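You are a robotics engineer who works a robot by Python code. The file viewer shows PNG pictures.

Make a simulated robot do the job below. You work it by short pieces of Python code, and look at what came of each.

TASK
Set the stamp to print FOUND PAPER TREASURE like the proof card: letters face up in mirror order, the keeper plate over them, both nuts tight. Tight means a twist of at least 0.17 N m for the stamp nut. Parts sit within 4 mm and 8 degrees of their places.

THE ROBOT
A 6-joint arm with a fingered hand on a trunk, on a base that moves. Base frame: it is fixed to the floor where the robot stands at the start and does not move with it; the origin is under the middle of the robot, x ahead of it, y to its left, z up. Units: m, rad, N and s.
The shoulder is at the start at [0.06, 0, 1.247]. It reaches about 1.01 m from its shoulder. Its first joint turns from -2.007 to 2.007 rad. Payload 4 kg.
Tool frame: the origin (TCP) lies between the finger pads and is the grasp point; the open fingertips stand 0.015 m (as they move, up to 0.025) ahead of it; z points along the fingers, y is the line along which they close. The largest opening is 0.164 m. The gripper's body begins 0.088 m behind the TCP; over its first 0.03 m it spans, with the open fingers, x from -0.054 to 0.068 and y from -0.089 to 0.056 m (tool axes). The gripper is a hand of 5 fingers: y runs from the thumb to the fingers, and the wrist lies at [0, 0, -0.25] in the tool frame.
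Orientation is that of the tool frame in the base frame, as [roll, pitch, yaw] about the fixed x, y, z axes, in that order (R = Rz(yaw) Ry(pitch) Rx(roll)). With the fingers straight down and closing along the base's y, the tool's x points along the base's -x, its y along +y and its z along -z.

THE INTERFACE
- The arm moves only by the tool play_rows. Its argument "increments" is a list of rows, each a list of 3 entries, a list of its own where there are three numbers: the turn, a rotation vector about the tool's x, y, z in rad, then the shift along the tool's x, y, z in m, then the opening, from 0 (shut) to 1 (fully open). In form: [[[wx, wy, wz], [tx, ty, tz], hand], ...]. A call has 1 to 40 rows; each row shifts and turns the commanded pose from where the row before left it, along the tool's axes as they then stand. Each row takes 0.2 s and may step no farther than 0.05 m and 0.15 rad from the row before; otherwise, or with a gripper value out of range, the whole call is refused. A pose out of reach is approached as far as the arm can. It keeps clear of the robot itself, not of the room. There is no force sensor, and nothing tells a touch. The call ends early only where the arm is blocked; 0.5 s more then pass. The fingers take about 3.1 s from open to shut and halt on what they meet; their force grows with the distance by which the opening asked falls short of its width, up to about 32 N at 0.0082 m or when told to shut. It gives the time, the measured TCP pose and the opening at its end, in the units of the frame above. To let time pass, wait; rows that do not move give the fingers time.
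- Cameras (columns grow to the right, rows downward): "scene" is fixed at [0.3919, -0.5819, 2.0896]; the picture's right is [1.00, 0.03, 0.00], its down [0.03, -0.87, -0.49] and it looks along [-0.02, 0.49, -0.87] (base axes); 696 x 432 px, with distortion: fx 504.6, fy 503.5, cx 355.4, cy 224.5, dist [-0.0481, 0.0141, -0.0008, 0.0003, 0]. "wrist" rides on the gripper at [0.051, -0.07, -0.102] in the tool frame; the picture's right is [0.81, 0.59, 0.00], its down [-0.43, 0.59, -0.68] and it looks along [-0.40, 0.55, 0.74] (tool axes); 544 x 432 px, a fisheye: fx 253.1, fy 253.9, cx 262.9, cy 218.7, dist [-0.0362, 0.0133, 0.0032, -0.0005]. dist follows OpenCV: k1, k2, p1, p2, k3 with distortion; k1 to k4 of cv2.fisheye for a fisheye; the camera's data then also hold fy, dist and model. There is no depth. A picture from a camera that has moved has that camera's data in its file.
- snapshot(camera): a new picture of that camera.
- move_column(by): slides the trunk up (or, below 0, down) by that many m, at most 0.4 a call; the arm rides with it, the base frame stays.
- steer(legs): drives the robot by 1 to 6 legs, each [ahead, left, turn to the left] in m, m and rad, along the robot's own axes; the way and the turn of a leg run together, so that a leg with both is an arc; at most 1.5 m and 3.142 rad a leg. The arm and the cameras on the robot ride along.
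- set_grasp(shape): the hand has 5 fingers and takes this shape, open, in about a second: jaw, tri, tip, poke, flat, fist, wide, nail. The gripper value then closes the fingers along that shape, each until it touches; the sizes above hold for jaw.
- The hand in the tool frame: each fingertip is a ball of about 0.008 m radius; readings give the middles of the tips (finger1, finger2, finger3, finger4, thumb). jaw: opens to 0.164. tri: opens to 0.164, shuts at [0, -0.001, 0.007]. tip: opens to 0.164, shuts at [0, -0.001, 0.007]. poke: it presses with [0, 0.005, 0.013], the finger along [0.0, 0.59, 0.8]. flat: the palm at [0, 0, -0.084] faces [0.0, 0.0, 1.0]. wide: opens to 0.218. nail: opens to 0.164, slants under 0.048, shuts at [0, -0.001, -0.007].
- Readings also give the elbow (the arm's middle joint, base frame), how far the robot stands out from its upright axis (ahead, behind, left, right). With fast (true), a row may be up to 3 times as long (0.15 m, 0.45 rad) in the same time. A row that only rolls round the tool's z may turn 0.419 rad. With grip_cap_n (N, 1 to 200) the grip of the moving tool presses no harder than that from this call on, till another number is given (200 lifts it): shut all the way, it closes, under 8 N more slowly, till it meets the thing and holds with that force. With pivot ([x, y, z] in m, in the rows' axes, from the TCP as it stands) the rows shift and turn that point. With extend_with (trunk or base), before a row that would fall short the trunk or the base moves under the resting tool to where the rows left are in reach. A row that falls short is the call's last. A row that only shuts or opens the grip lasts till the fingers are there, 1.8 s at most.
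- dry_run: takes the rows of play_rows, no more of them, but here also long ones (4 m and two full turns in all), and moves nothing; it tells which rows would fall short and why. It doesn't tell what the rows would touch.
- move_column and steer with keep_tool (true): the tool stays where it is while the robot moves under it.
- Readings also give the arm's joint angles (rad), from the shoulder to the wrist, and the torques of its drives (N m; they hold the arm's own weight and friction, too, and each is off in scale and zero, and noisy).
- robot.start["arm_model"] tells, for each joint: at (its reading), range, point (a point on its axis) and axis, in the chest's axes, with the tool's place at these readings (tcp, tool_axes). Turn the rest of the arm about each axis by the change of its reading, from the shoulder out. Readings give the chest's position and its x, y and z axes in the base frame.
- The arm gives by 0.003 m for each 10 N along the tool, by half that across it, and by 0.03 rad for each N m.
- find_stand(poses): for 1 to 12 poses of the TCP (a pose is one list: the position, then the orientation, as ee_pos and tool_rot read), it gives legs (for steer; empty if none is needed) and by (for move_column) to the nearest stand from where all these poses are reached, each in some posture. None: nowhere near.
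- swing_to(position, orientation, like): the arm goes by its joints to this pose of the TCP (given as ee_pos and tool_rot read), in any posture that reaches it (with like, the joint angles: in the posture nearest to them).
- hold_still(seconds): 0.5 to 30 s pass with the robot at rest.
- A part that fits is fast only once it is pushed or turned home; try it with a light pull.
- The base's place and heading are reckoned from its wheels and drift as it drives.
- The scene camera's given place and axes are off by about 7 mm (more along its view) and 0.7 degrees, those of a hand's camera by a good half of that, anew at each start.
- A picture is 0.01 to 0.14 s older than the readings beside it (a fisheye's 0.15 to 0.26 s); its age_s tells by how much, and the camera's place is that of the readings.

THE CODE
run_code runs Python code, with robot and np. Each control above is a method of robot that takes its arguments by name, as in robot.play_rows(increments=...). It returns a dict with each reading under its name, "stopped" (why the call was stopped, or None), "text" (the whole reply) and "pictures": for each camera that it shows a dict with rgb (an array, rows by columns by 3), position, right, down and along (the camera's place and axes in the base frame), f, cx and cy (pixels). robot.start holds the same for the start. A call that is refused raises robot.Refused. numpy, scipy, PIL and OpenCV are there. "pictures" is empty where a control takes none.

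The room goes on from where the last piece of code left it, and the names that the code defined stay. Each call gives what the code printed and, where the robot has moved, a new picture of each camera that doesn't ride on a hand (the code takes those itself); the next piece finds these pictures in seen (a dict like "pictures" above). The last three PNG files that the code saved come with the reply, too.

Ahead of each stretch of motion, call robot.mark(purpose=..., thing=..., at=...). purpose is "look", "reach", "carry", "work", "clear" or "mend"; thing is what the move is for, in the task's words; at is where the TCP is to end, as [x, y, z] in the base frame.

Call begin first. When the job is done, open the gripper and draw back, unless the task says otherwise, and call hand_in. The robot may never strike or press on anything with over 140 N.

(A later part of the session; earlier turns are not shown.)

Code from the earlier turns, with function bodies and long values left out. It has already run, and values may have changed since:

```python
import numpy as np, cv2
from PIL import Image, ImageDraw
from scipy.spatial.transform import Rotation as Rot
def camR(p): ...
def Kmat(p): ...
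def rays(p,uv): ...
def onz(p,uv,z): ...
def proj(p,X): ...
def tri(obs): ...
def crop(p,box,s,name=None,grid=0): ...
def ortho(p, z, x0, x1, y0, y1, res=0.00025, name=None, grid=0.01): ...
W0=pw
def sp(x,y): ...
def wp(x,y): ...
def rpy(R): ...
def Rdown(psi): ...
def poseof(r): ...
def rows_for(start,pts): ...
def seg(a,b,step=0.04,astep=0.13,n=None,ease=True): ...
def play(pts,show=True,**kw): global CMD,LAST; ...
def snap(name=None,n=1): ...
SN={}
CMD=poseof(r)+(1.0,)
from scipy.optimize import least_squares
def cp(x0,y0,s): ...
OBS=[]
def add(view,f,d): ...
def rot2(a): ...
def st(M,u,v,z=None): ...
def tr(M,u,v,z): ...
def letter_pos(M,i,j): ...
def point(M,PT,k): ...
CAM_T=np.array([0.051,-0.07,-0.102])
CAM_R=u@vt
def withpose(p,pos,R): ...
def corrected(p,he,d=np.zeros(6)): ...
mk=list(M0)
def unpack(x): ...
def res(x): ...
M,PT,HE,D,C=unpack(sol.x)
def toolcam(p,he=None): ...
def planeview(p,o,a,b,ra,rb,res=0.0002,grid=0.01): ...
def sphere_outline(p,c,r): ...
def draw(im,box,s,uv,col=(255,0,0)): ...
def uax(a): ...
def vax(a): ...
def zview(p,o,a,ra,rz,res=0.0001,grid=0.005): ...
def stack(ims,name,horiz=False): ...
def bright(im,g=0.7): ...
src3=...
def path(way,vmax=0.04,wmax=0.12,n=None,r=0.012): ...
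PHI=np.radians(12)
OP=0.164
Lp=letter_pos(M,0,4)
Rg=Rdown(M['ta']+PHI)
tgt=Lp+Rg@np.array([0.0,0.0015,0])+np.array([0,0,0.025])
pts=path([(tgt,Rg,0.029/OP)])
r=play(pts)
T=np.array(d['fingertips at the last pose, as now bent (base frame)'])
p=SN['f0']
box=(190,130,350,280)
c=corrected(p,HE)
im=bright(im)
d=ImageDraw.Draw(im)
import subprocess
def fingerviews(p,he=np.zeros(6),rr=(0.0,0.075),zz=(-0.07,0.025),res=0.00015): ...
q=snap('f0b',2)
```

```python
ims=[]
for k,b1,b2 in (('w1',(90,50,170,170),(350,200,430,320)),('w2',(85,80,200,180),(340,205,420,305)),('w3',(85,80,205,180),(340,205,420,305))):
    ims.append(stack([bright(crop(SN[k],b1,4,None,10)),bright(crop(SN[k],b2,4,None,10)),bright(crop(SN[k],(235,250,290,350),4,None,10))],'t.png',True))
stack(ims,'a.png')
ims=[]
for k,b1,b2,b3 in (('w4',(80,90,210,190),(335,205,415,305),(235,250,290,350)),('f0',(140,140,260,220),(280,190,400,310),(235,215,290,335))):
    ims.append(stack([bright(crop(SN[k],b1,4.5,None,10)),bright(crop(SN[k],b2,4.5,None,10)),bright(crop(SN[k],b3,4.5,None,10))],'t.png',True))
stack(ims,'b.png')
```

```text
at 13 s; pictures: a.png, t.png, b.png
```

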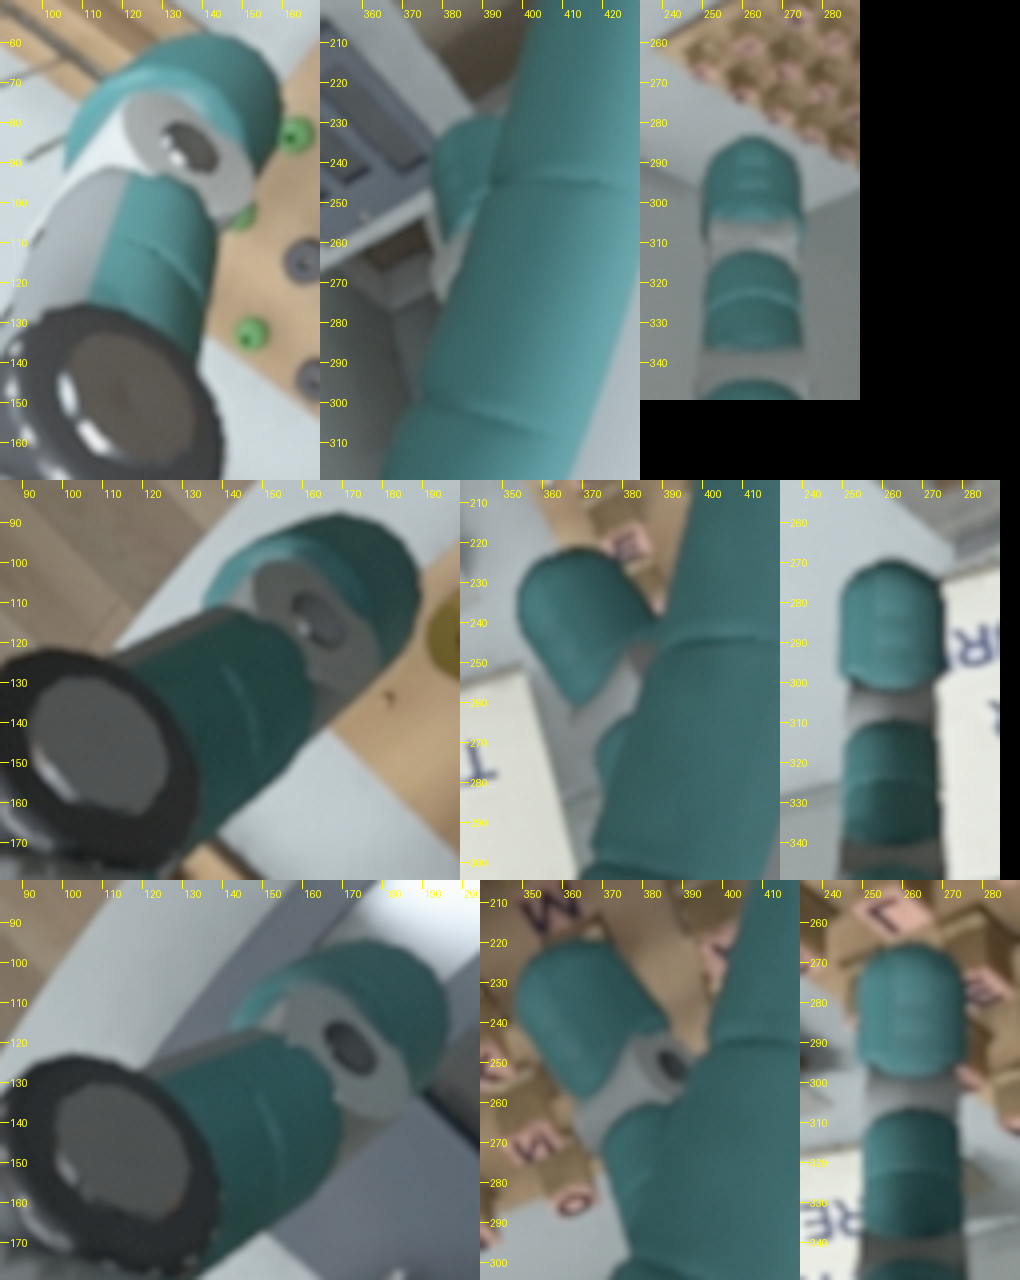

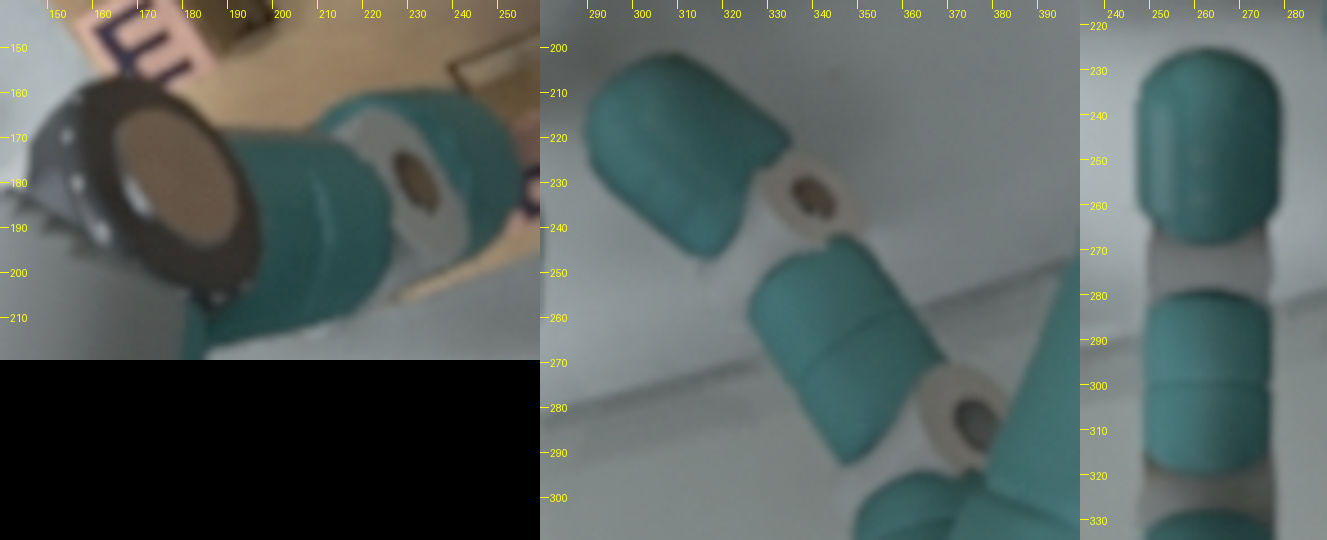

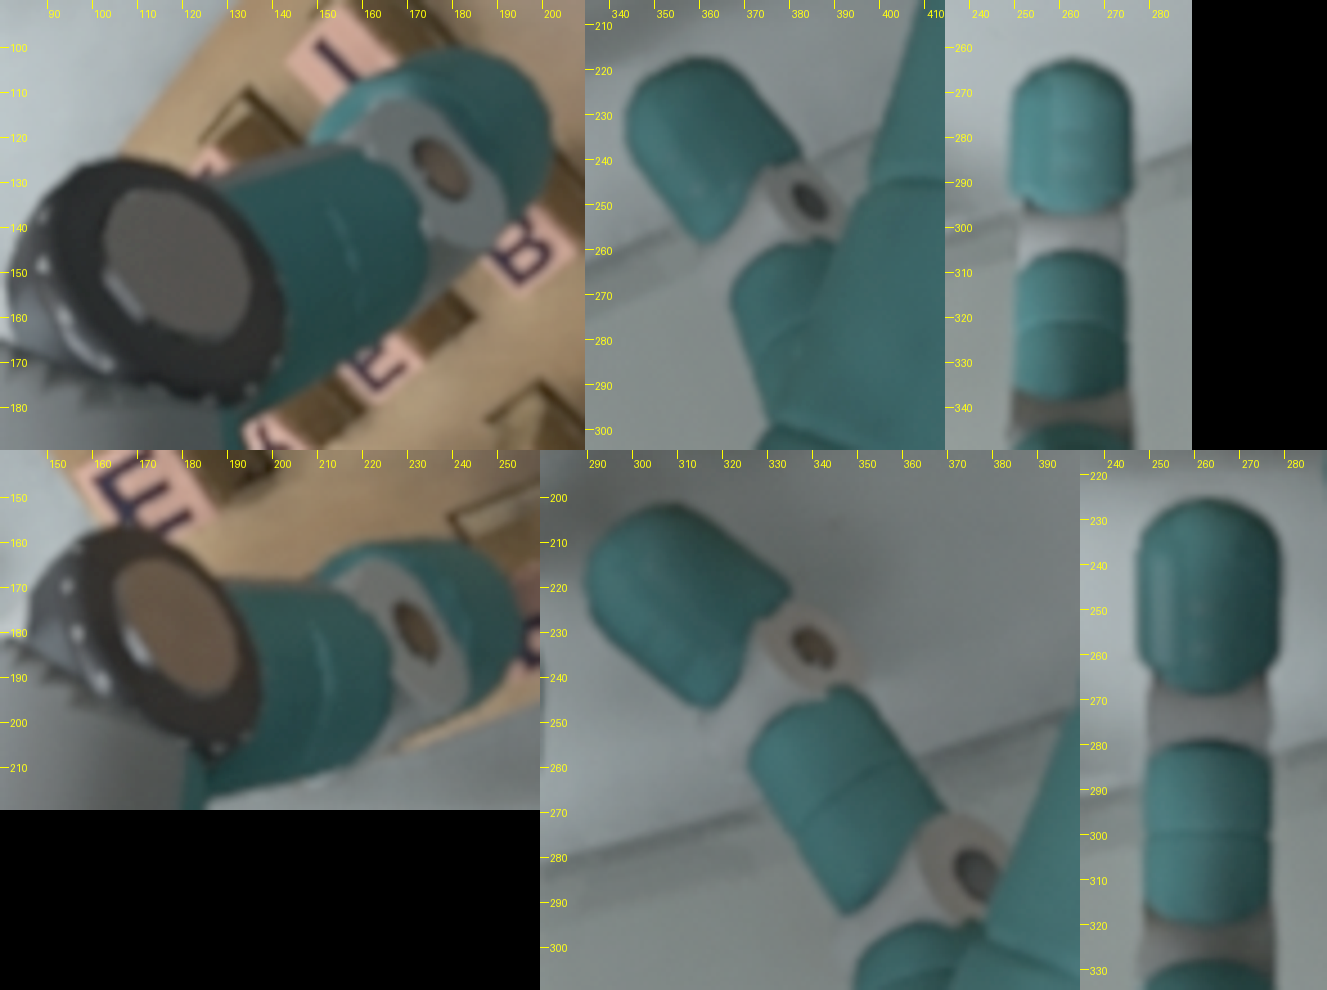

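```python
stack([bright(crop(W0,(100,50,180,170),5,None,10)),bright(crop(W0,(360,50,440,170),5,None,10))],'a.png',True)
ANG={'t':-90,'f1':-18,'f2':54,'f3':126,'f4':198}
def fpt(f,r,z,d):
    a=np.radians(ANG[f]); e=np.array([np.cos(a),np.sin(a),0]); n=np.array([-e[1],e[0],0])
    n=n*np.sign(n@CAM_T); return r*e+d*n+np.array([0,0,z])
PINS=[{'t':(232.2,179.9),'f2':(340.4,233.5)},{'t':(177.7,127.1),'f2':(384.5,249.4)},{'t':(172.3,121.5),'f2':(387.5,251.5)},{'t':(137.0,86.8),'f1':(389.8,88.8)}]
def res2(x):
    he=x[:6]; d=x[6]; tc=toolcam(W0,he); r=[]
    for i,o in enumerate(PINS):
        for f,uv in o.items(): r+=list((proj(tc,fpt(f,x[7+2*i],x[8+2*i],d))[0]-uv)/0.4)
    e=np.array([np.cos(np.radians(126)),np.sin(np.radians(126)),0])
    for rr,z,u in ((0.025,-0.005,263.2),(0.061,-0.005,262.7),(0.088,-0.005,262.3),(0.045,-0.03,263.1)): r.append((proj(tc,rr*e+[0,0,z])[0,0]-u)/0.3)
    r+=list((he[3:]-HE[3:])/0.0025); r+=list(he[:3]/0.003)
    return np.array(r)
s=least_squares(res2,np.r_[np.zeros(6),0.008,0.035,-0.017,0.065,-0.02,0.068,-0.02,0.09,-0.02],x_scale=1e-3)
print((s.x*1e3).round(2)); print((np.sqrt(np.diag(np.linalg.inv(s.jac.T@s.jac)))*1e3).round(2)); print(s.fun.round(1))
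```

```text
[ -2.51   1.61  -2.74 -20.17  -0.86   1.46  10.69  32.82 -29.45  60.34
 -32.24  62.87 -32.56  78.91 -33.89]
[1.72 2.42 2.96 2.01 2.39 0.89 0.43 1.17 3.9  2.13 3.83 2.22 3.82 2.78
 3.77]
[ 4.3 -7.1 -4.9  8.9  1.1 -2.5 -2.9  3.8  0.4 -1.  -1.3  1.5 -1.1  3.7
 -1.1 -3.7 -0.5  1.4  2.9  1.6 -7.2  1.6  0.3 -0.8  0.5 -0.9]
at 13 s; pictures: a.png
```

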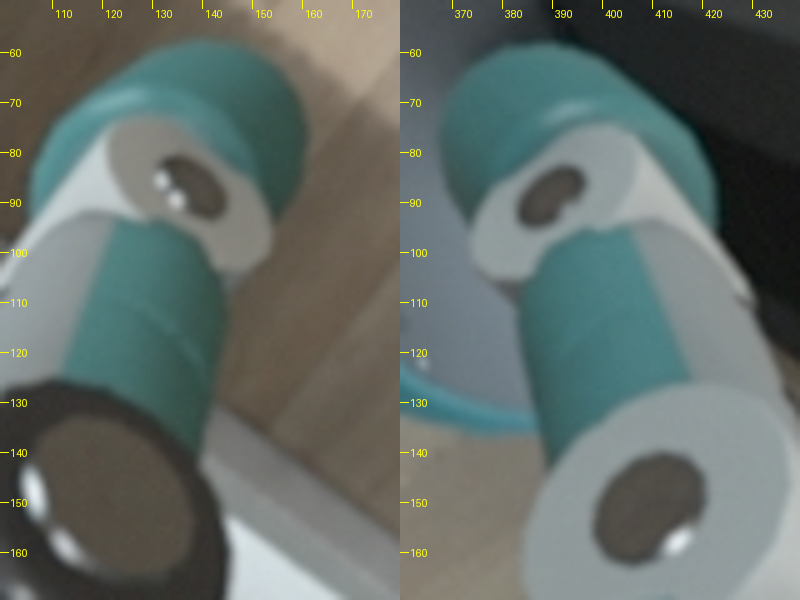

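```python
PINS[3]={'t':(137.8,86.7),'f1':(389.7,88.6)}
def res2(x,ps):
    he=x[:6]; tc=toolcam(W0,he); r=[]
    for i,o in enumerate(PINS):
        for f,uv in o.items(): r+=list((proj(tc,fpt(f,x[8+2*i],x[9+2*i],x[6] if f=='t' else x[7]))[0]-uv)/0.4)
    e=np.array([np.cos(np.radians(126)),np.sin(np.radians(126)),0])
    for rr,z,u in ((0.025,-0.005,263.2),(0.061,-0.005,262.7),(0.088,-0.005,262.3),(0.045,-0.03,263.1)): r.append((proj(tc,rr*e+[0,0,z])[0,0]-u)/0.3)
    r+=list((he[3:]-HE[3:])/0.0025); r+=list(he[:3]/np.array([ps,ps,0.001]))
    return np.array(r)
for ps in (0.003,0.03):
    s=least_squares(res2,np.r_[np.zeros(6),0.008,0.008,0.035,-0.017,0.065,-0.02,0.068,-0.02,0.09,-0.02],x_scale=1e-3,args=(ps,))
    print((s.x*1e3).round(2)); print(s.fun.round(1))
# each pin on its own plane, for several lateral offsets
tc=toolcam(W0,np.r_[0,0,0,HE[3:]])
for d in (0.008,0.009,0.010):
  for o in PINS:
    out=[]
    for f,uv in o.items():
        a=np.radians(ANG[f]); e=np.array([np.cos(a),np.sin(a),0]); n=np.array([-e[1],e[0],0]); n=n*np.sign(n@CAM_T)
        v=rays(tc,uv)[0]; t=(d-n@tc['position'])/(n@v); X=tc['position']+t*v; out.append((f,round(X@e*1e3,1),round(X[2]*1e3,1)))
    print(d,out)
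```

```text
[-2.160e+00 -4.200e-01 -2.000e-02 -8.450e+00 -5.030e+00 -1.334e+01
  8.620e+00  1.200e+01  3.329e+01 -2.295e+01  6.212e+01 -2.565e+01
  6.480e+01 -2.600e+01  8.131e+01 -2.749e+01]
[ 1.  -3.3 -3.5  4.3  0.9 -1.2 -0.9  1.8  0.4  0.1  0.8 -0.1  0.3  5.5
  0.3 -5.7  1.3  0.4  0.3  0.3 -2.5 -0.1 -5.7 -0.7 -0.1 -0. ]
[-2.517e+01  3.275e+01 -1.000e-02 -7.960e+00 -4.310e+00 -1.012e+01
  4.450e+00  6.120e+00  1.763e+01 -5.999e+01  3.293e+01 -6.140e+01
  3.435e+01 -6.158e+01  4.309e+01 -6.223e+01]
[ 1.1 -3.4 -3.4  4.4  0.8 -1.  -0.7  1.5  0.3  0.3  1.  -0.4  1.1  5.8
  1.1 -5.9  0.6  0.   0.1 -0.2 -2.3  0.2 -4.4 -0.8  1.1 -0. ]
0.008 [('t', np.float64(32.0), np.float64(-19.3)), ('f2', np.float64(39.1), np.float64(-15.1))]
0.008 [('t', np.float64(62.3), np.float64(-20.9)), ('f2', np.float64(68.7), np.float64(-19.3))]
0.008 [('t', np.float64(65.2), np.float64(-20.9)), ('f2', np.float64(70.7), np.float64(-20.4))]
0.008 [('t', np.float64(83.6), np.float64(-21.0)), ('f1', np.float64(83.1), np.float64(-22.3))]
0.009 [('t', np.float64(32.9), np.float64(-21.2)), ('f2', np.float64(38.2), np.float64(-16.3))]
0.009 [('t', np.float64(62.4), np.float64(-22.8)), ('f2', np.float64(67.4), np.float64(-20.4))]
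0.009 [('t', np.float64(65.3), np.float64(-22.7)), ('f2', np.float64(69.3), np.float64(-21.5))]
0.009 [('t', np.float64(83.3), np.float64(-22.8)), ('f1', np.float64(82.8), np.float64(-24.2))]
0.01 [('t', np.float64(33.8), np.float64(-23.1)), ('f2', np.float64(37.3), np.float64(-17.5))]
0.01 [('t', np.float64(62.6), np.float64(-24.7)), ('f2', np.float64(66.1), np.float64(-21.5))]
0.01 [('t', np.float64(65.4), np.float64(-24.6)), ('f2', np.float64(68.0), np.float64(-22.6))]
0.01 [('t', np.float64(82.9), np.float64(-24.7)), ('f1', np.float64(82.5), np.float64(-26.1))]
at 13 s; pictures: none, as the robot has not moved
```

```python
src4='''
from scipy import ndimage as ndi
def sample(p,X,rgb=None):
    sh=X.shape[:-1]; uv=proj(p,X.reshape(-1,3)).astype(np.float32)
    a=(p['rgb'] if rgb is None else rgb).astype(np.float32)
    return cv2.remap(a,uv[:,0].reshape(sh),uv[:,1].reshape(sh),cv2.INTER_LINEAR)
def face_find(p,c,a,rng=0.004,w=0.015,h=0.016):
    """centre of a pink face near c (heading a) on the plane z=c[2]; returns centre, score, cover"""
    res=0.0002; n=int((0.012+rng)/res); g=np.arange(-n,n+1)*res
    U,V=np.meshgrid(g,g,indexing='ij'); X=c+U[...,None]*uax(a)+V[...,None]*vax(a)
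    I=sample(p,X); m=(I[...,0]+I[...,2]+2)/(2*I[...,1]+2)
    bad=((I[...,1]>I[...,0]*1.05)&(I[...,2]>I[...,0]*1.05)&(I[...,1]>I[...,2]*0.9))|(I.sum(-1)<20)
    m=np.clip((m-1.0)/0.11,0,1)
    k=int(0.0115/res); gg=np.arange(-k,k+1)*res; A,B=np.meshgrid(gg,gg,indexing='ij')
    d=np.maximum(np.abs(A)-h/2,np.abs(B)-w/2); T=(-d/0.0008*np.exp(-0.5*(d/0.0008)**2)).astype(np.float32); T-=T.mean()*0
    S=cv2.matchTemplate(m.astype(np.float32),T,cv2.TM_CCORR)/T[T>0].sum()
    i,j=np.unravel_index(S.argmax(),S.shape)
    if min(i,j)==0 or i==S.shape[0]-1 or j==S.shape[1]-1: return None,0,1
    di=0.5*(S[i-1,j]-S[i+1,j])/(S[i-1,j]-2*S[i,j]+S[i+1,j]); dj=0.5*(S[i,j-1]-S[i,j+1])/(S[i,j-1]-2*S[i,j]+S[i,j+1])
    cov=bad[i:i+2*k+1,j:j+2*k+1][d<0.001].mean()
    return c+(i+di-(n-k))*res*uax(a)+(j+dj-(n-k))*res*vax(a),float(S[i,j]),float(cov)
'''
open('h4.py','w').write(src4); exec(src4)
C['f0']=corrected(SN['f0'],HE)
AUTO=[]
for v in ['w2','w3','w4','f0']:
    s=''
    for i in range(4):
        for j in range(6):
            c=letter_pos(M,i,j); X,sc,cv=face_find(C[v],c,M['ta'])
            if X is not None and sc>0.35 and cv<0.01:
                AUTO.append((v,('l',i,j),tuple(proj(C[v],X)[0]))); d=rot2(-M['ta'])@(X-c)[:2]*1e3; s+=' %d%d(%.1f,%.1f|%.2f)'%(i,j,d[0],d[1],sc)
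    print(v,s)
```

```text
w2  25(-0.7,0.5|0.38) 30(-0.7,-1.4|0.42) 34(-0.1,-0.2|0.46) 35(-0.2,0.1|0.45)
w3  02(-2.3,0.8|0.38) 03(-2.8,1.4|0.38) 12(-0.9,0.7|0.37) 22(-1.4,0.6|0.48) 23(0.2,1.5|0.38) 30(-0.9,-0.1|0.58) 31(-0.5,0.1|0.53) 32(-0.9,0.1|0.57) 33(-0.8,0.7|0.48) 34(-1.2,1.6|0.37) 35(-1.2,1.8|0.46)
w4  00(-0.1,-0.1|0.62) 01(-0.2,-0.2|0.56) 02(-0.1,-0.0|0.59) 03(-0.4,0.3|0.63) 04(-1.8,2.2|0.51) 05(-0.4,1.2|0.50) 10(0.1,-0.1|0.61) 11(0.1,-0.1|0.62) 12(0.3,-0.0|0.62) 13(0.1,0.2|0.53) 14(-0.2,0.4|0.62) 15(-0.4,1.2|0.57) 20(0.4,-0.2|0.65) 21(0.2,-0.1|0.61) 22(0.2,0.1|0.64) 31(1.0,0.2|0.53) 32(0.8,0.2|0.61)
f0  02(0.5,2.3|0.74) 03(0.5,2.6|0.71) 11(0.6,1.9|0.71) 12(0.7,2.4|0.74) 13(0.7,2.6|0.70) 14(0.7,2.5|0.76) 15(0.5,2.9|0.63) 23(2.7,2.8|0.60) 24(0.8,1.3|0.68) 25(0.9,2.8|0.71) 35(1.4,2.8|0.75)
at 13 s; pictures: none, as the robot has not moved
```

```python
OB=[o+(0.45,0.) for o in OBS if not(o[1]==('p','scrL'))]+[o+(0.35,-0.0007) for o in AUTO if o[0] in('w4','f0')]
OB+=[('f0',('p','scrR'),(369/2.5-.5,300/2.5-.5),0.5,0.),('f0',('t',-1,-1),(192/2.5-.5,67/2.5-.5),0.6,0.)]
views=['w1','w2','w3','w4','f0','S']; pk=['scrR','plNL','scrB','nut']
TIPS=[(0.0192,0.0053),(0.0610,0.0068),(0.0648,0.0071),(0.0897,0.0068)]
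def unpack(x):
    M=dict(zip(mk,x[:len(mk)])); i=len(mk); PT={k:x[i+3*j:i+3*j+3] for j,k in enumerate(pk)}; i+=3*len(pk)
    he=x[i:i+6]; i+=6; D={v:x[i+6*j:i+6*j+6] for j,v in enumerate(views)}; i+=6*len(views)
    J=x[i:i+48].reshape(4,6,2); i+=48; F=x[i:]
    C={v:(corrected(SN[v],he,D[v]) if v!='S' else corrected(SN[v],np.zeros(6),D[v])) for v in views}
    return M,PT,he,D,C,J,F
def pnt(M,PT,J,o):
    X=point(M,PT,o[1])+[0,0,o[4]]
    if o[1][0]=='l': X=X+np.r_[rot2(M['ta'])@J[o[1][1],o[1][2]],0]
    return X
OV={v:[a for a in OB if a[0]==v] for v in views}
def fres(he,F):
    tc=toolcam(W0,he); r=[]; n=3
    for i,o in enumerate(PINS):
        ts=[]
        for f,uv in o.items():
            t=F[n]; n+=1; ts.append(t)
            r+=list((proj(tc,fpt(f,TIPS[i][0]+F[2]*np.sin(t),TIPS[i][1]-F[2]*np.cos(t),F[0] if f=='t' else F[1]))[0]-uv)/0.7)
        r.append((ts[0]-ts[1])/0.04)
    r.append((F[0]-F[1])/0.0005)
    e=np.array([np.cos(np.radians(126)),np.sin(np.radians(126)),0])
    for rr,z,u in ((0.025,-0.005,263.2),(0.061,-0.005,262.7),(0.088,-0.005,262.3),(0.045,-0.03,263.1)): r.append((proj(tc,rr*e+[0,0,z])[0,0]-u)/0.5)
    return np.array(r)
def res(x,usef):
    M,PT,he,D,C,J,F=unpack(x); r=[]
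    for v in views:
        o=OV[v]
        r.append(((proj(C[v],[pnt(M,PT,J,a) for a in o])-np.array([a[2] for a in o]))/np.array([a[3] for a in o])[:,None]).ravel())
    r.append(he/np.array([.003]*3+[.006]*3)); r.append(J.ravel()/0.0004)
    for v in views: r.append(D[v]/(np.array([.001,.0012,.0006]+[.001]*3) if v!='S' else np.array([.02]*3+[.015]*3)))
    r.append(fres(he,F)*usef)
    return np.concatenate(r)
x0=np.r_[[M[k] for k in mk],np.ravel([PT[k] for k in pk]),HE,np.zeros(6*len(views)),np.zeros(48),0.009,0.009,0.029,0.55,0.55,0.15,0.15,0.1,0.1,-0.2,-0.2]
for usef in (1e-3,1):
    sol=least_squares(res,x0,x_scale='jac',loss='soft_l1',args=(usef,),max_nfev=30); M2,PT2,HE2,D2,C2,J2,F2=unpack(sol.x)
    sd=np.sqrt(np.diag(np.linalg.inv(sol.jac.T@sol.jac)))
    print({k:round(float(M2[k]),4) for k in mk}); print('HE',(HE2*1e3).round(1),(sd[len(mk)+12:len(mk)+18]*1e3).round(1),'cost',sol.cost); print(F2.round(4),fres(HE2,F2).round(1))
    for v in views: print(v,(D2[v]*1e3).round(1))
```

```text
{'sx': 0.7004, 'sy': 0.0025, 'sa': 0.1816, 'sz': 0.8155, 'sp': 0.0332, 'sw': 0.0231, 'L5': 0.0776, 'L8': 0.1238, 'bf': 0.056, 'bn': 0.0556, 'bv': 0.0883, 'tx': 0.8906, 'ty': 0.011, 'ta': 0.1353, 'lz': 0.8328, 'pu': 0.0419, 'pv': 0.0361, 'tz': 0.8111, 'tu': 0.0881, 'tv': 0.1121}
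HE [ 2.6 -0.3  0.1 -4.1 -6.4 -0.9] [1.8 1.8 3.  1.8 1.8 3.8] cost 64.80071686199264
[ 0.0114  0.01    0.0299  0.4925  0.7454  0.0605  0.2397  0.0266  0.1895
 -0.209  -0.144 ] [-1.2 -0.9 -2.   2.8 -6.3 -1.4 -0.  -2.1  5.3 -4.5 -1.  -0.2 -2.2  3.2
 -4.1 -0.  -0.6 -6.  -6.3 -1.6  2.9 -6.7 -4.8 -3.4 -6.8]
w1 [-0.1 -0.1  0.2  0.3 -0.  -0.2]
w2 [ 0.3  1.9 -0.4  0.3  0.1 -0.4]
w3 [ 0.3 -1.3  0.1 -0.2  0.2  0.5]
w4 [-0.2  1.2  0.  -0.4 -0.   0.4]
f0 [-0.2 -1.4  0.   0.1 -0.  -0.2]
S [ 0.4 -8.6  5.1  1.8  8.1  6. ]
{'sx': 0.6974, 'sy': 0.0003, 'sa': 0.1883, 'sz': 0.8173, 'sp': 0.0332, 'sw': 0.0232, 'L5': 0.0776, 'L8': 0.1239, 'bf': 0.0561, 'bn': 0.0557, 'bv': 0.0884, 'tx': 0.8876, 'ty': 0.01, 'ta': 0.1419, 'lz': 0.8347, 'pu': 0.042, 'pv': 0.0361, 'tz': 0.813, 'tu': 0.0882, 'tv': 0.1122}
HE [ 1.6 -4.  -1.8 -5.4 -6.1 -7.7] [0.8 1.4 2.7 1.7 1.8 3.4] cost 80.88638223944169
[ 0.0089  0.0102  0.0288  0.5574  0.7528  0.1587  0.2733  0.1281  0.224
 -0.0929 -0.1123] [ 0.3 -0.5 -0.3  0.7 -4.9 -0.2 -0.1 -0.5  2.7 -2.9 -0.  -0.3 -0.6  0.8
 -2.4  0.1  0.  -0.6 -1.2  0.5 -2.7  0.4  0.5  0.8 -0. ]
w1 [-0.6 -0.1  0.1  0.2  0.2 -0. ]
w2 [ 1.1  0.8 -0.5  0.2  0.  -0.5]
w3 [ 0.2 -2.3 -0.  -0.2  0.3  0.5]
w4 [-0.4  1.4  0.1 -0.4  0.   0.4]
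f0 [-0.1 -0.4  0.1  0.1 -0.  -0.2]
S [  0.  -12.8   7.9   1.4   7.3  12.4]
at 13 s; pictures: none, as the robot has not moved
```

```python
# outline points of the finger ends: (finger, tip index, pixel)
def edge_along(p,a,b):
    a=np.array(a,float); b=np.array(b,float); t=np.linspace(0,1,200); P=a+(b-a)*t[:,None]
    R_=ndi.map_coordinates(p['rgb'][...,0].astype(float),[P[:,1],P[:,0]],order=3); g=np.abs(np.gradient(ndi.gaussian_filter1d(R_,6))); return P[g.argmax()]
SIL=[]
for k,ti,v in (('f0',0,225),('w4',1,262),('w3',2,265),('w1',3,283)):
    e=edge_along(SN[k],(262.8,v+5),(262.8,v-5)); SIL.append(('f3',ti,e)); print(k,e)
for k,ti,a,b in (('f0',0,(298,213),(288,205)),('w4',1,(352,226),(345,217))):
    e=edge_along(SN[k],a,b); SIL.append(('f2',ti,e)); print(k,e)
for k,ti,a,b in (('f0',0,(250,176),(259,175)),('w4',1,(195,111),(203,104)),('w1',3,(150,66),(157,58))):
    e=edge_along(SN[k],a,b); SIL.append(('t',ti,e)); print(k,e)
def silres(he):
    tc=toolcam(W0,he); r=[]
    for f,ti,uv in SIL:
        c=fpt(f,TIPS[ti][0],TIPS[ti][1],0); v=rays(tc,uv)[0]; r.append(np.linalg.norm(np.cross(v,c-tc['position'])))
    return np.array(r)
for dz in (-0.003,0,0.003,0.006):
    he=HE2.copy(); he[2]=dz; print(dz,(silres(he)*1e3).round(1))
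def fres(he,F):
    tc=toolcam(W0,he); r=[]; n=3
    for i,o in enumerate(PINS):
        ts=[]
        for f,uv in o.items():
            t=F[n]; n+=1; ts.append(t)
            r+=list((proj(tc,fpt(f,TIPS[i][0]+F[2]*np.sin(t),TIPS[i][1]-F[2]*np.cos(t),F[0] if f=='t' else F[1]))[0]-uv)/0.7)
        r.append((ts[0]-ts[1])/(0.04 if i==3 else 0.3))
    r.append((F[0]-F[1])/0.0005)
    e=np.array([np.cos(np.radians(126)),np.sin(np.radians(126)),0])
    for rr,z,u in ((0.025,-0.005,263.2),(0.061,-0.005,262.7),(0.088,-0.005,262.3),(0.045,-0.03,263.1)): r.append((proj(tc,rr*e+[0,0,z])[0,0]-u)/0.5)
    r+=list((silres(he)-0.008)/0.0008*USES)
    return np.array(r)
for USES in (0.01,1):
    sol=least_squares(res,sol.x,x_scale='jac',loss='soft_l1',args=(1,),max_nfev=30); M2,PT2,HE2,D2,C2,J2,F2=unpack(sol.x)
    sd=np.sqrt(np.diag(np.linalg.inv(sol.jac.T@sol.jac)))
    print({k:round(float(M2[k]),4) for k in mk}); print('HE',(HE2*1e3).round(1),(sd[len(mk)+12:len(mk)+18]*1e3).round(1),'cost',sol.cost); print(F2.round(4),fres(HE2,F2).round(1)); print((silres(HE2)*1e3).round(1))
```

```text
f0 [262.8        224.92462312]
w4 [262.8        262.32663317]
w3 [262.8        264.62311558]
w1 [262.8        283.42713568]
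f0 [293.02512563 209.0201005 ]
w4 [348.44723618 221.4321608 ]
f0 [254.92964824 175.45226131]
w4 [198.37688442 108.04522613]
w1 [153.62311558  61.85929648]
-0.003 [1.2 2.2 2.5 1.8 1.5 3.6 6.8 7.5 8.7]
0 [3.2 4.6 4.9 4.3 3.3 5.6 7.6 8.6 9.3]
0.003 [ 5.3  7.   7.3  6.8  5.2  7.7  8.6  9.8 10.1]
0.006 [ 7.4  9.4  9.7  9.4  7.1  9.8  9.8 10.9 11. ]
{'sx': 0.6989, 'sy': 0.0005, 'sa': 0.1854, 'sz': 0.8193, 'sp': 0.0332, 'sw': 0.0231, 'L5': 0.0775, 'L8': 0.1238, 'bf': 0.056, 'bn': 0.0556, 'bv': 0.0883, 'tx': 0.889, 'ty': 0.0097, 'ta': 0.139, 'lz': 0.8366, 'pu': 0.0419, 'pv': 0.0361, 'tz': 0.8149, 'tu': 0.0881, 'tv': 0.1121}
HE [ 1.2 -2.5 -3.6 -4.6 -5.8 -4.8] [0.8 1.2 2.9 1.7 1.8 2.2] cost 69.57189208975794
[ 0.0083  0.0083  0.03    0.4859  0.7714  0.1053  0.3257  0.0765  0.2762
 -0.1286 -0.1381] [-0.3  0.2 -0.4 -0.4 -1.  -0.1  0.1  0.1  2.  -0.7  0.1 -0.1 -0.   0.2
 -0.7  0.3 -0.3 -0.2 -0.3  0.2 -0.2 -0.2  0.3  0.9 -0.4 -0.1 -0.1 -0.1
 -0.1 -0.1 -0.1 -0.  -0.  -0. ]
[0.3 1.  1.3 0.6 1.1 3.  6.8 6.7 7.6]
{'sx': 0.6993, 'sy': 0.0, 'sa': 0.1868, 'sz': 0.8107, 'sp': 0.0332, 'sw': 0.0231, 'L5': 0.0775, 'L8': 0.1237, 'bf': 0.056, 'bn': 0.0556, 'bv': 0.0882, 'tx': 0.8893, 'ty': 0.0095, 'ta': 0.1404, 'lz': 0.8279, 'pu': 0.0419, 'pv': 0.0361, 'tz': 0.8063, 'tu': 0.088, 'tv': 0.112}
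HE [ 0.5 -1.9  5.1 -3.7 -5.7 -6.2] [0.7 1.1 1.1 1.7 1.7 2.6] cost 83.6557757967701
[ 0.009   0.0096  0.0242  0.6289  0.9014  0.1212  0.2745  0.081   0.2133
 -0.2001 -0.2188] [ 1.1 -0.5 -1.1 -0.6 -0.9 -0.5  0.4  0.   4.8 -0.5 -0.2  0.2 -0.   2.9
 -0.4  0.4 -0.3 -0.2 -0.4  0.5 -1.1  0.2  0.5  0.9 -0.2 -3.3 -0.6 -0.1
 -0.4 -3.6  0.4  0.5  1.6  1.5]
[5.4 7.5 7.9 7.7 5.1 8.3 8.4 9.3 9.2]
at 13 s; pictures: none, as the robot has not moved
```

```python
USES=0.001
def res_g(x): return np.r_[res(x,1),x[len(mk)+12+2]/1e-5]
xx=sol.x.copy(); dz=xx[len(mk)+14]; xx[len(mk)+14]=0
for k in ('sz','lz','tz'): xx[mk.index(k)]+=dz
sol=least_squares(res_g,xx,x_scale='jac',loss='soft_l1',max_nfev=40); M,PT,HE,D,C,J,F=unpack(sol.x)
print({k:round(float(M[k]),4) for k in mk}); print('HE',(HE*1e3).round(1),sol.cost,F.round(4)); print(PT)
HR=Rot.from_rotvec(HE[3:]).as_matrix()@CAM_R; HT=CAM_T+HE[:3]
def tcp_of(c):
    R=camR(c)@HR.T; return c['position']-R@HT,R
P,R=tcp_of(C['f0']); print('actual-cmd',((P-CMD[0])*1e3).round(1),Rot.from_matrix(R@CMD[1].T).as_rotvec().round(4))
Lp=letter_pos(M,0,4)+np.r_[rot2(M['ta'])@J[0,4],0]
want=Lp+R@np.array([0,0.0012,0])+np.array([0,0,-0.003])
print('move',((want-P)*1e3).round(1))
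tgt=CMD[0]+(want-P)
robot.mark(purpose='reach',thing='letter F',at=list(tgt))
mid=np.r_[tgt[:2],CMD[0][2]-0.008]
r=play(path([(mid,CMD[1],CMD[2]),(tgt,CMD[1],CMD[2])],vmax=0.012,r=0.004)); print(r['fingertips'])
p=snap('f1',3); bright(crop(p,(190,130,350,280),7,None,10)).save('b.png')
```

```text
{'sx': 0.6995, 'sy': 0.0004, 'sa': 0.1853, 'sz': 0.8158, 'sp': 0.0332, 'sw': 0.0231, 'L5': 0.0775, 'L8': 0.1237, 'bf': 0.056, 'bn': 0.0556, 'bv': 0.0882, 'tx': 0.8894, 'ty': 0.0096, 'ta': 0.1389, 'lz': 0.833, 'pu': 0.0419, 'pv': 0.0361, 'tz': 0.8114, 'tu': 0.088, 'tv': 0.112}
HE [ 0.8 -1.9 -0.  -4.6 -5.9 -4.7] 70.56907615299525 [ 0.0085  0.0086  0.0276  0.5283  0.8191  0.1001  0.3094  0.0672  0.2559
 -0.1653 -0.1763]
{'scrR': array([ 0.90327461, -0.09491163,  0.81199738]), 'plNL': array([ 0.75771465, -0.15468045,  0.82488481]), 'scrB': array([ 0.74366516, -0.21307804,  0.80897377]), 'nut': array([ 0.71449165, -0.2091902 ,  0.81670959])}
actual-cmd [-0.3  1.9  0.7] [ 0.0017 -0.0019 -0.0005]
move [ -1.3  -1.9 -28.3]
t 14.1 pos [ 0.9598 -0.0358  0.8306] err mm [-0.5  0.6  1.3] rot err [ 0.0015 -0.0012 -0.0018] open 0.0294
[[0.1133, -0.0369, -0.0107], [0.0126, 0.019, 0.0073], [-0.0138, 0.0171, 0.007], [-0.1127, -0.0363, -0.0113], [-0.0002, -0.0229, 0.0058]]
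at 14 s; pictures: scene, b.png
```

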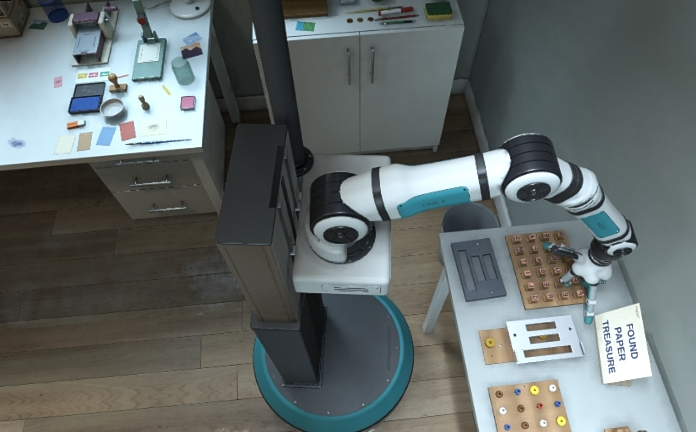

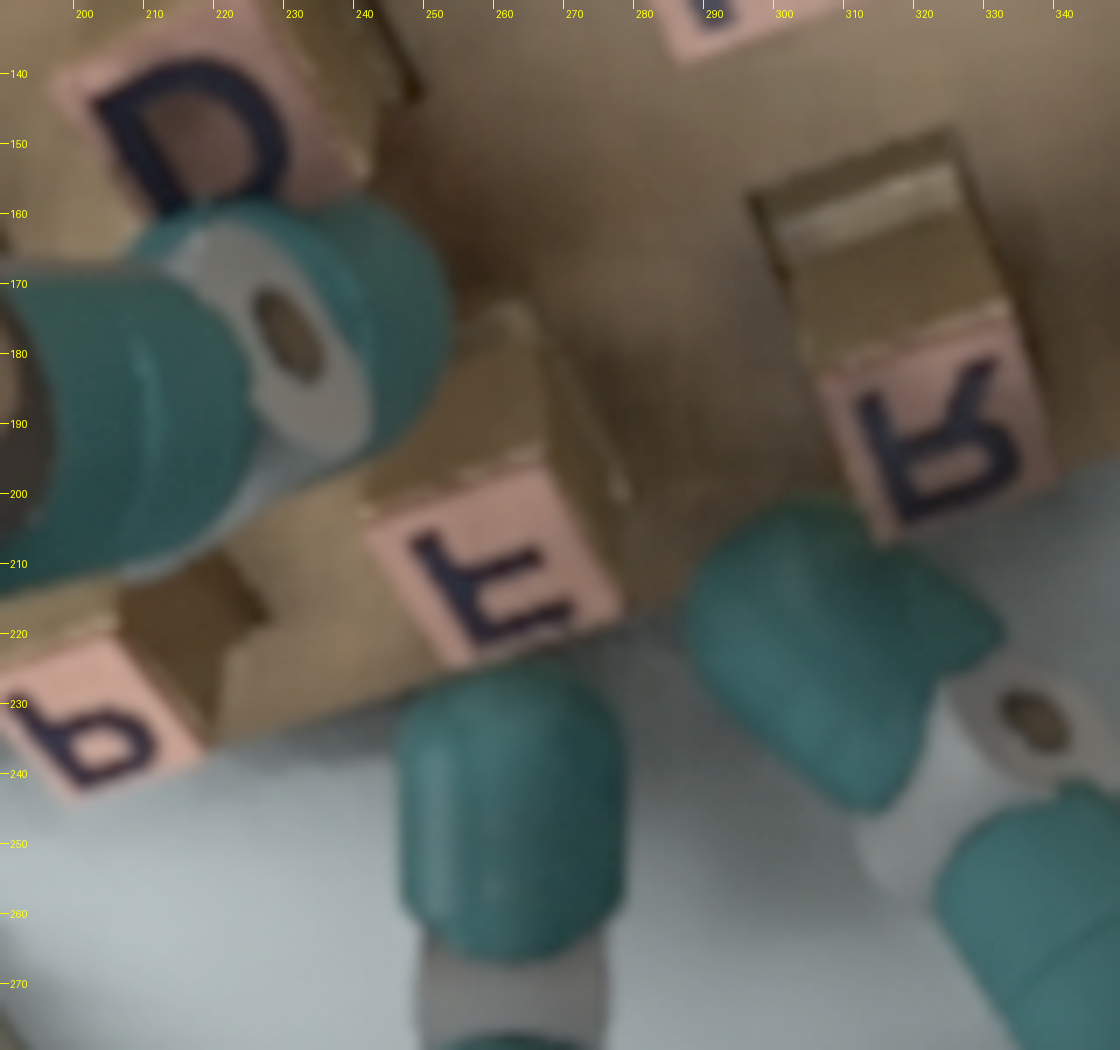

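```python
f_=cp(190,130,7)
PINS[0]={'t':f_(290,335),'f2':f_(1036,722)}; TIPS[0]=(0.0226,0.0067)
SIL=[s for s in SIL if s[1]!=0]
SIL+=[('f3',0,edge_along(SN['f1'],(262,229),(262,219))),('f2',0,edge_along(SN['f1'],(297,212),(287,204))),('t',0,edge_along(SN['f1'],(250,176),(258,175)))]
print(SIL[-3:])
for USES in (0.01,1):
    s2=least_squares(res,sol.x,x_scale='jac',loss='soft_l1',args=(1,),max_nfev=40); M2,PT2,HE2,D2,C2,J2,F2=unpack(s2.x)
    sd=np.sqrt(np.diag(np.linalg.inv(s2.jac.T@s2.jac)))
    print({k:round(float(M2[k]),4) for k in mk}); print('HE',(HE2*1e3).round(1),(sd[len(mk)+12:len(mk)+18]*1e3).round(1),'cost',s2.cost); print(F2.round(4),fres(HE2,F2).round(1)); print((silres(HE2)*1e3).round(1))
```

```text
[('f3', 0, array([262.        , 220.50753769])), ('f2', 0, array([291.42211055, 207.53768844])), ('t', 0, array([256.87437186, 175.14070352]))]
{'sx': 0.6984, 'sy': 0.0006, 'sa': 0.1857, 'sz': 0.8124, 'sp': 0.0332, 'sw': 0.0232, 'L5': 0.0776, 'L8': 0.1239, 'bf': 0.056, 'bn': 0.0557, 'bv': 0.0884, 'tx': 0.8886, 'ty': 0.0098, 'ta': 0.1393, 'lz': 0.8297, 'pu': 0.0419, 'pv': 0.0361, 'tz': 0.8081, 'tu': 0.0881, 'tv': 0.1121}
HE [ 1.4 -2.8  3.1 -4.3 -6.  -5. ] [0.8 1.1 2.5 1.7 1.7 2.1] cost 68.76224536286298
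[ 0.0081  0.0082  0.0227  0.5292  0.8033  0.1506  0.49    0.1135  0.4084
 -0.1518 -0.1623] [-0.2  0.1  0.3  0.4 -0.9 -0.2  0.1  0.   0.3 -1.1  0.1 -0.1 -0.3 -0.9
 -1.   0.2 -0.1  0.1 -0.1  0.3 -0.  -0.3  0.2  0.7 -0.6 -0.  -0.  -0.
 -0.   0.   0.   0.  -0.   0. ]
[ 6.6  6.9  6.6  7.2  9.5  9.7  8.9  7.4 10.1]
{'sx': 0.6997, 'sy': 0.0001, 'sa': 0.1861, 'sz': 0.8109, 'sp': 0.0331, 'sw': 0.0231, 'L5': 0.0775, 'L8': 0.1237, 'bf': 0.0559, 'bn': 0.0556, 'bv': 0.0882, 'tx': 0.8896, 'ty': 0.0094, 'ta': 0.1397, 'lz': 0.828, 'pu': 0.0419, 'pv': 0.0361, 'tz': 0.8064, 'tu': 0.088, 'tv': 0.112}
HE [ 0.4 -1.6  5.  -3.4 -6.  -5.5] [0.7 1.  1.  1.7 1.7 2.1] cost 74.46431980169457
[ 0.0076  0.0077  0.0216  0.5227  0.8159  0.1086  0.4668  0.0681  0.3809
 -0.2188 -0.2355] [-0.4  0.2  0.   0.2 -1.  -0.3  0.2  0.1  0.6 -1.2  0.  -0.  -0.2 -0.6
 -1.   0.7 -0.6  0.1 -0.1  0.4 -0.2  0.   0.4  0.9 -0.3 -0.9 -0.4 -0.7
  0.1  1.5  1.3  1.5 -0.3  2.5]
[ 7.3  7.7  7.5  8.1  9.2  9.   9.2  7.8 10. ]
at 14 s; pictures: none, as the robot has not moved
```

```python
SIL=SIL[:-3]+[('f3',0,np.array([262,223.3])),('t',0,np.array([254.0,175.5]))]
SIL=[s for s in SIL if s[0]!='t']; USES=1
sol=least_squares(res,s2.x,x_scale='jac',loss='soft_l1',args=(1,),max_nfev=40); M,PT,HE,D,C,J,F=unpack(sol.x)
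print({k:round(float(M[k]),4) for k in mk}); print('HE',(HE*1e3).round(1),sol.cost,F.round(4),(silres(HE)*1e3).round(1)); print(PT)
HR=Rot.from_rotvec(HE[3:]).as_matrix()@CAM_R; HT=CAM_T+HE[:3]
robot.mark(purpose='reach',thing='letter F',at=list(CMD[0]))
r=play([(CMD[0],CMD[1],0.0)],grip_cap_n=8); print(r['text'])
p=snap('f2',3); bright(crop(p,(190,130,350,280),7,None,10)).save('b.png')
```

```text
{'sx': 0.6984, 'sy': 0.0006, 'sa': 0.1856, 'sz': 0.811, 'sp': 0.0332, 'sw': 0.0232, 'L5': 0.0776, 'L8': 0.1239, 'bf': 0.056, 'bn': 0.0557, 'bv': 0.0884, 'tx': 0.8887, 'ty': 0.0098, 'ta': 0.1392, 'lz': 0.8283, 'pu': 0.0419, 'pv': 0.0361, 'tz': 0.8066, 'tu': 0.0881, 'tv': 0.1122}
HE [ 1.4 -2.7  4.5 -4.2 -5.8 -5. ] 69.10146802125848 [ 0.0083  0.0083  0.0217  0.5596  0.8389  0.1581  0.5027  0.1185  0.4137
 -0.1633 -0.1743] [7.7 8.1 7.7 8.2 8.2]
{'scrR': array([ 0.90254939, -0.09483812,  0.80720048]), 'plNL': array([ 0.75682781, -0.15472977,  0.82014745]), 'scrB': array([ 0.74278397, -0.21321013,  0.804215  ]), 'nut': array([ 0.71357239, -0.20932446,  0.81197256])}
t 15.2 pos [ 0.9599 -0.0359  0.8307] err mm [-0.4  0.5  1.4] rot err [ 0.0015 -0.0012 -0.0018] open 0.0144
t: 15.2
ee_pos: [0.9599, -0.0359, 0.8307]
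tool_rot: [3.14, -0.001, 1.911]
opening: 0.0144
shape: tip
fingertips: [[0.111, -0.0363, -0.01], [0.0085, 0.0121, 0.0056], [-0.0081, 0.0106, 0.0046], [-0.1116, -0.0357, -0.0093], [0.0004, -0.0152, 0.0074]]
joint angles: [-0.072, 1.124, 0.0, 1.311, 0.002, 0.703, -0.274]
joint torques: [0.9, -24.29, 0.04, -8.12, 0.05, -0.01, -0.09]
elbow: [0.6677, -0.0585, 1.3634]
joints allow a turn about the tool's z of: [3.142, -2.618]
trunk travel left (down, up): [-0.775, 0.215]
robot x, y, heading: [0.2684, -0.0776, -0.0]
stands out: [0.748, 0.343, 0.308, 0.308]
chest position: [0.2738, -0.0779, 1.2468]
chest axes: [[1.0, -0.0021, -0.0023], [0.0021, 1.0, -0.001], [0.0023, 0.001, 1.0]]
at 15 s; pictures: scene, b.png
```

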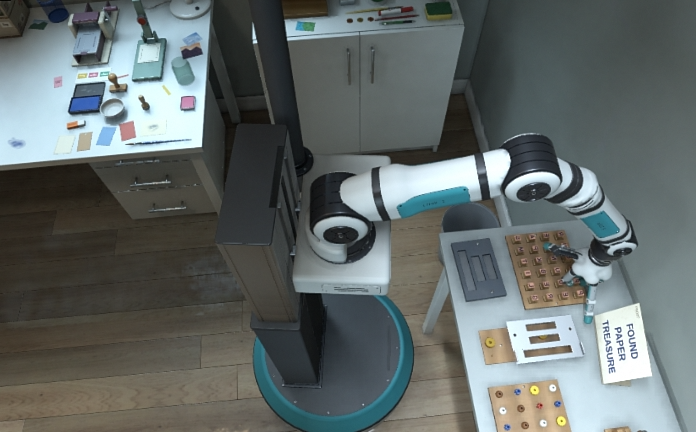

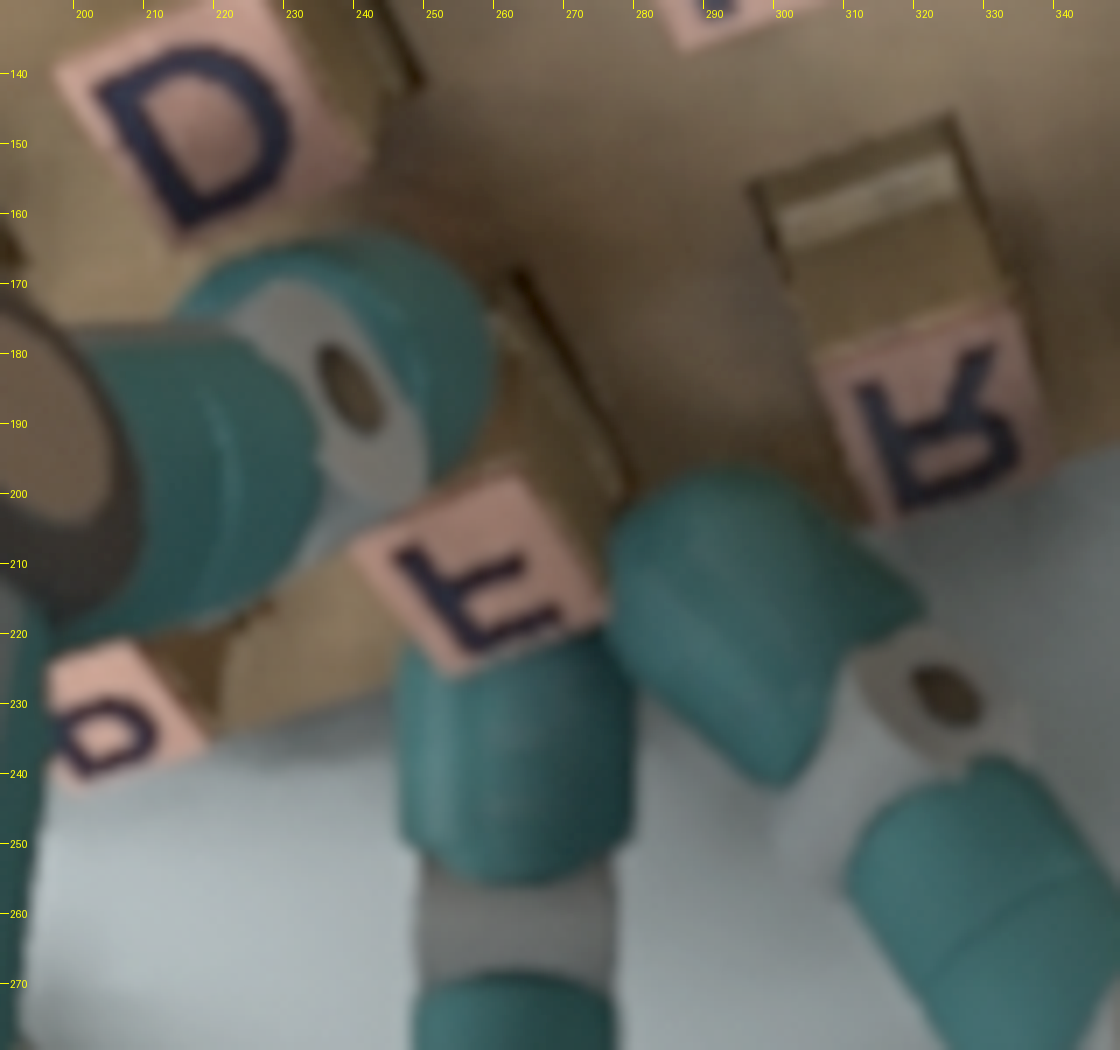

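```python
def cam_from_tcp(p,P,R): return withpose(p,P+R@HT,R@HR)
def loc_tray(p,skip=(),verbose=True):
    c=corrected(p,HE)
    for it in range(2):
        X=[];U=[]
        for i in range(4):
            for j in range(6):
                if (i,j) in skip or (i,j) in GONE: continue
                q=letter_pos(M,i,j)+np.r_[rot2(M['ta'])@J[i,j],-0.0007]; uv=proj(c,q)[0]
                if not(15<uv[0]<530 and 15<uv[1]<300): continue
                Y,sc,cv=face_find(c,q,M['ta'],rng=0.005)
                if Y is not None and sc>0.4 and cv<0.01: X.append(q); U.append(proj(c,Y)[0])
        X=np.array(X); U=np.array(U)
        if len(X)==0: print('no letters'); return c
        f=lambda d:np.r_[((proj(corrected(p,HE,d),X)-U)/0.5).ravel(),d/np.array([.0015,.0015,.0006]+[.001]*3)]
        s=least_squares(f,np.zeros(6),x_scale=1e-3,loss='soft_l1'); c=corrected(p,HE,s.x)
    if verbose: print('tray fix',len(X),(s.x*1e3).round(1),'rms',np.sqrt((s.fun[:-6]**2).mean()*0.25).round(2))
    return c
GONE=set()
for k in ('f1','f2'):
    c=loc_tray(SN[k],skip=[(0,4)]); P,R=tcp_of(c); Y,sc,cv=face_find(c,letter_pos(M,0,4)-[0,0,0.0007],M['ta'])
    print(k,'actual-cmd',((P-CMD[0])*1e3).round(1),'face in tool',(R.T@(Y-P)*1e3).round(1),sc,cv)
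FT=R.T@(Y+[0,0,0.0007]-P)
GONE.add((0,4))
Rp=Rdown(M['sa']+PHI)
top=st(M,M['sp'],-0.0295,M['sz']+0.005+0.0245)
tgt=top-Rp@FT-np.array([0,0.0005,0.0010])
up=CMD[0]+[0,0,0.038]
robot.mark(purpose='carry',thing='letter F',at=list(tgt))
pts=path([(up,CMD[1],0),(np.r_[tgt[:2],up[2]],Rp,0),(tgt,Rp,0)],vmax=0.035,r=0.012); print(len(pts))
r=play(pts); print(r['fingertips'])
p=snap('f3',3); bright(crop(p,(190,130,350,280),7,None,10)).save('b.png'); crop(p,(0,0,544,432),2.5,'a.png',50)
```

```text
tray fix 9 [-1.2  0.9 -0.3 -0.   0.2  0.1] rms 0.16
f1 actual-cmd [-0.5  3.2  0.8] face in tool [-0.2 -2.7  2.6] 0.7483166456222534 0.0
tray fix 9 [-0.9  0.6  0.3 -0.1 -0.   0.3] rms 0.23
f2 actual-cmd [-0.1  3.   1.6] face in tool [-1.9 -2.3  3.3] 0.7864058613777161 0.030006609385327166
12
t 17.9 pos [ 0.7376 -0.0182  0.8431] err mm [-0.4  2.   1. ] rot err [-0.0039 -0.001  -0.0039] open 0.0135
[[0.0896, -0.0289, 0.0049], [0.0083, 0.0072, 0.0051], [-0.009, 0.0127, 0.0075], [-0.0886, -0.0297, 0.0048], [0.0004, -0.0136, 0.0055]]
at 18 s; pictures: scene, b.png, a.png
```

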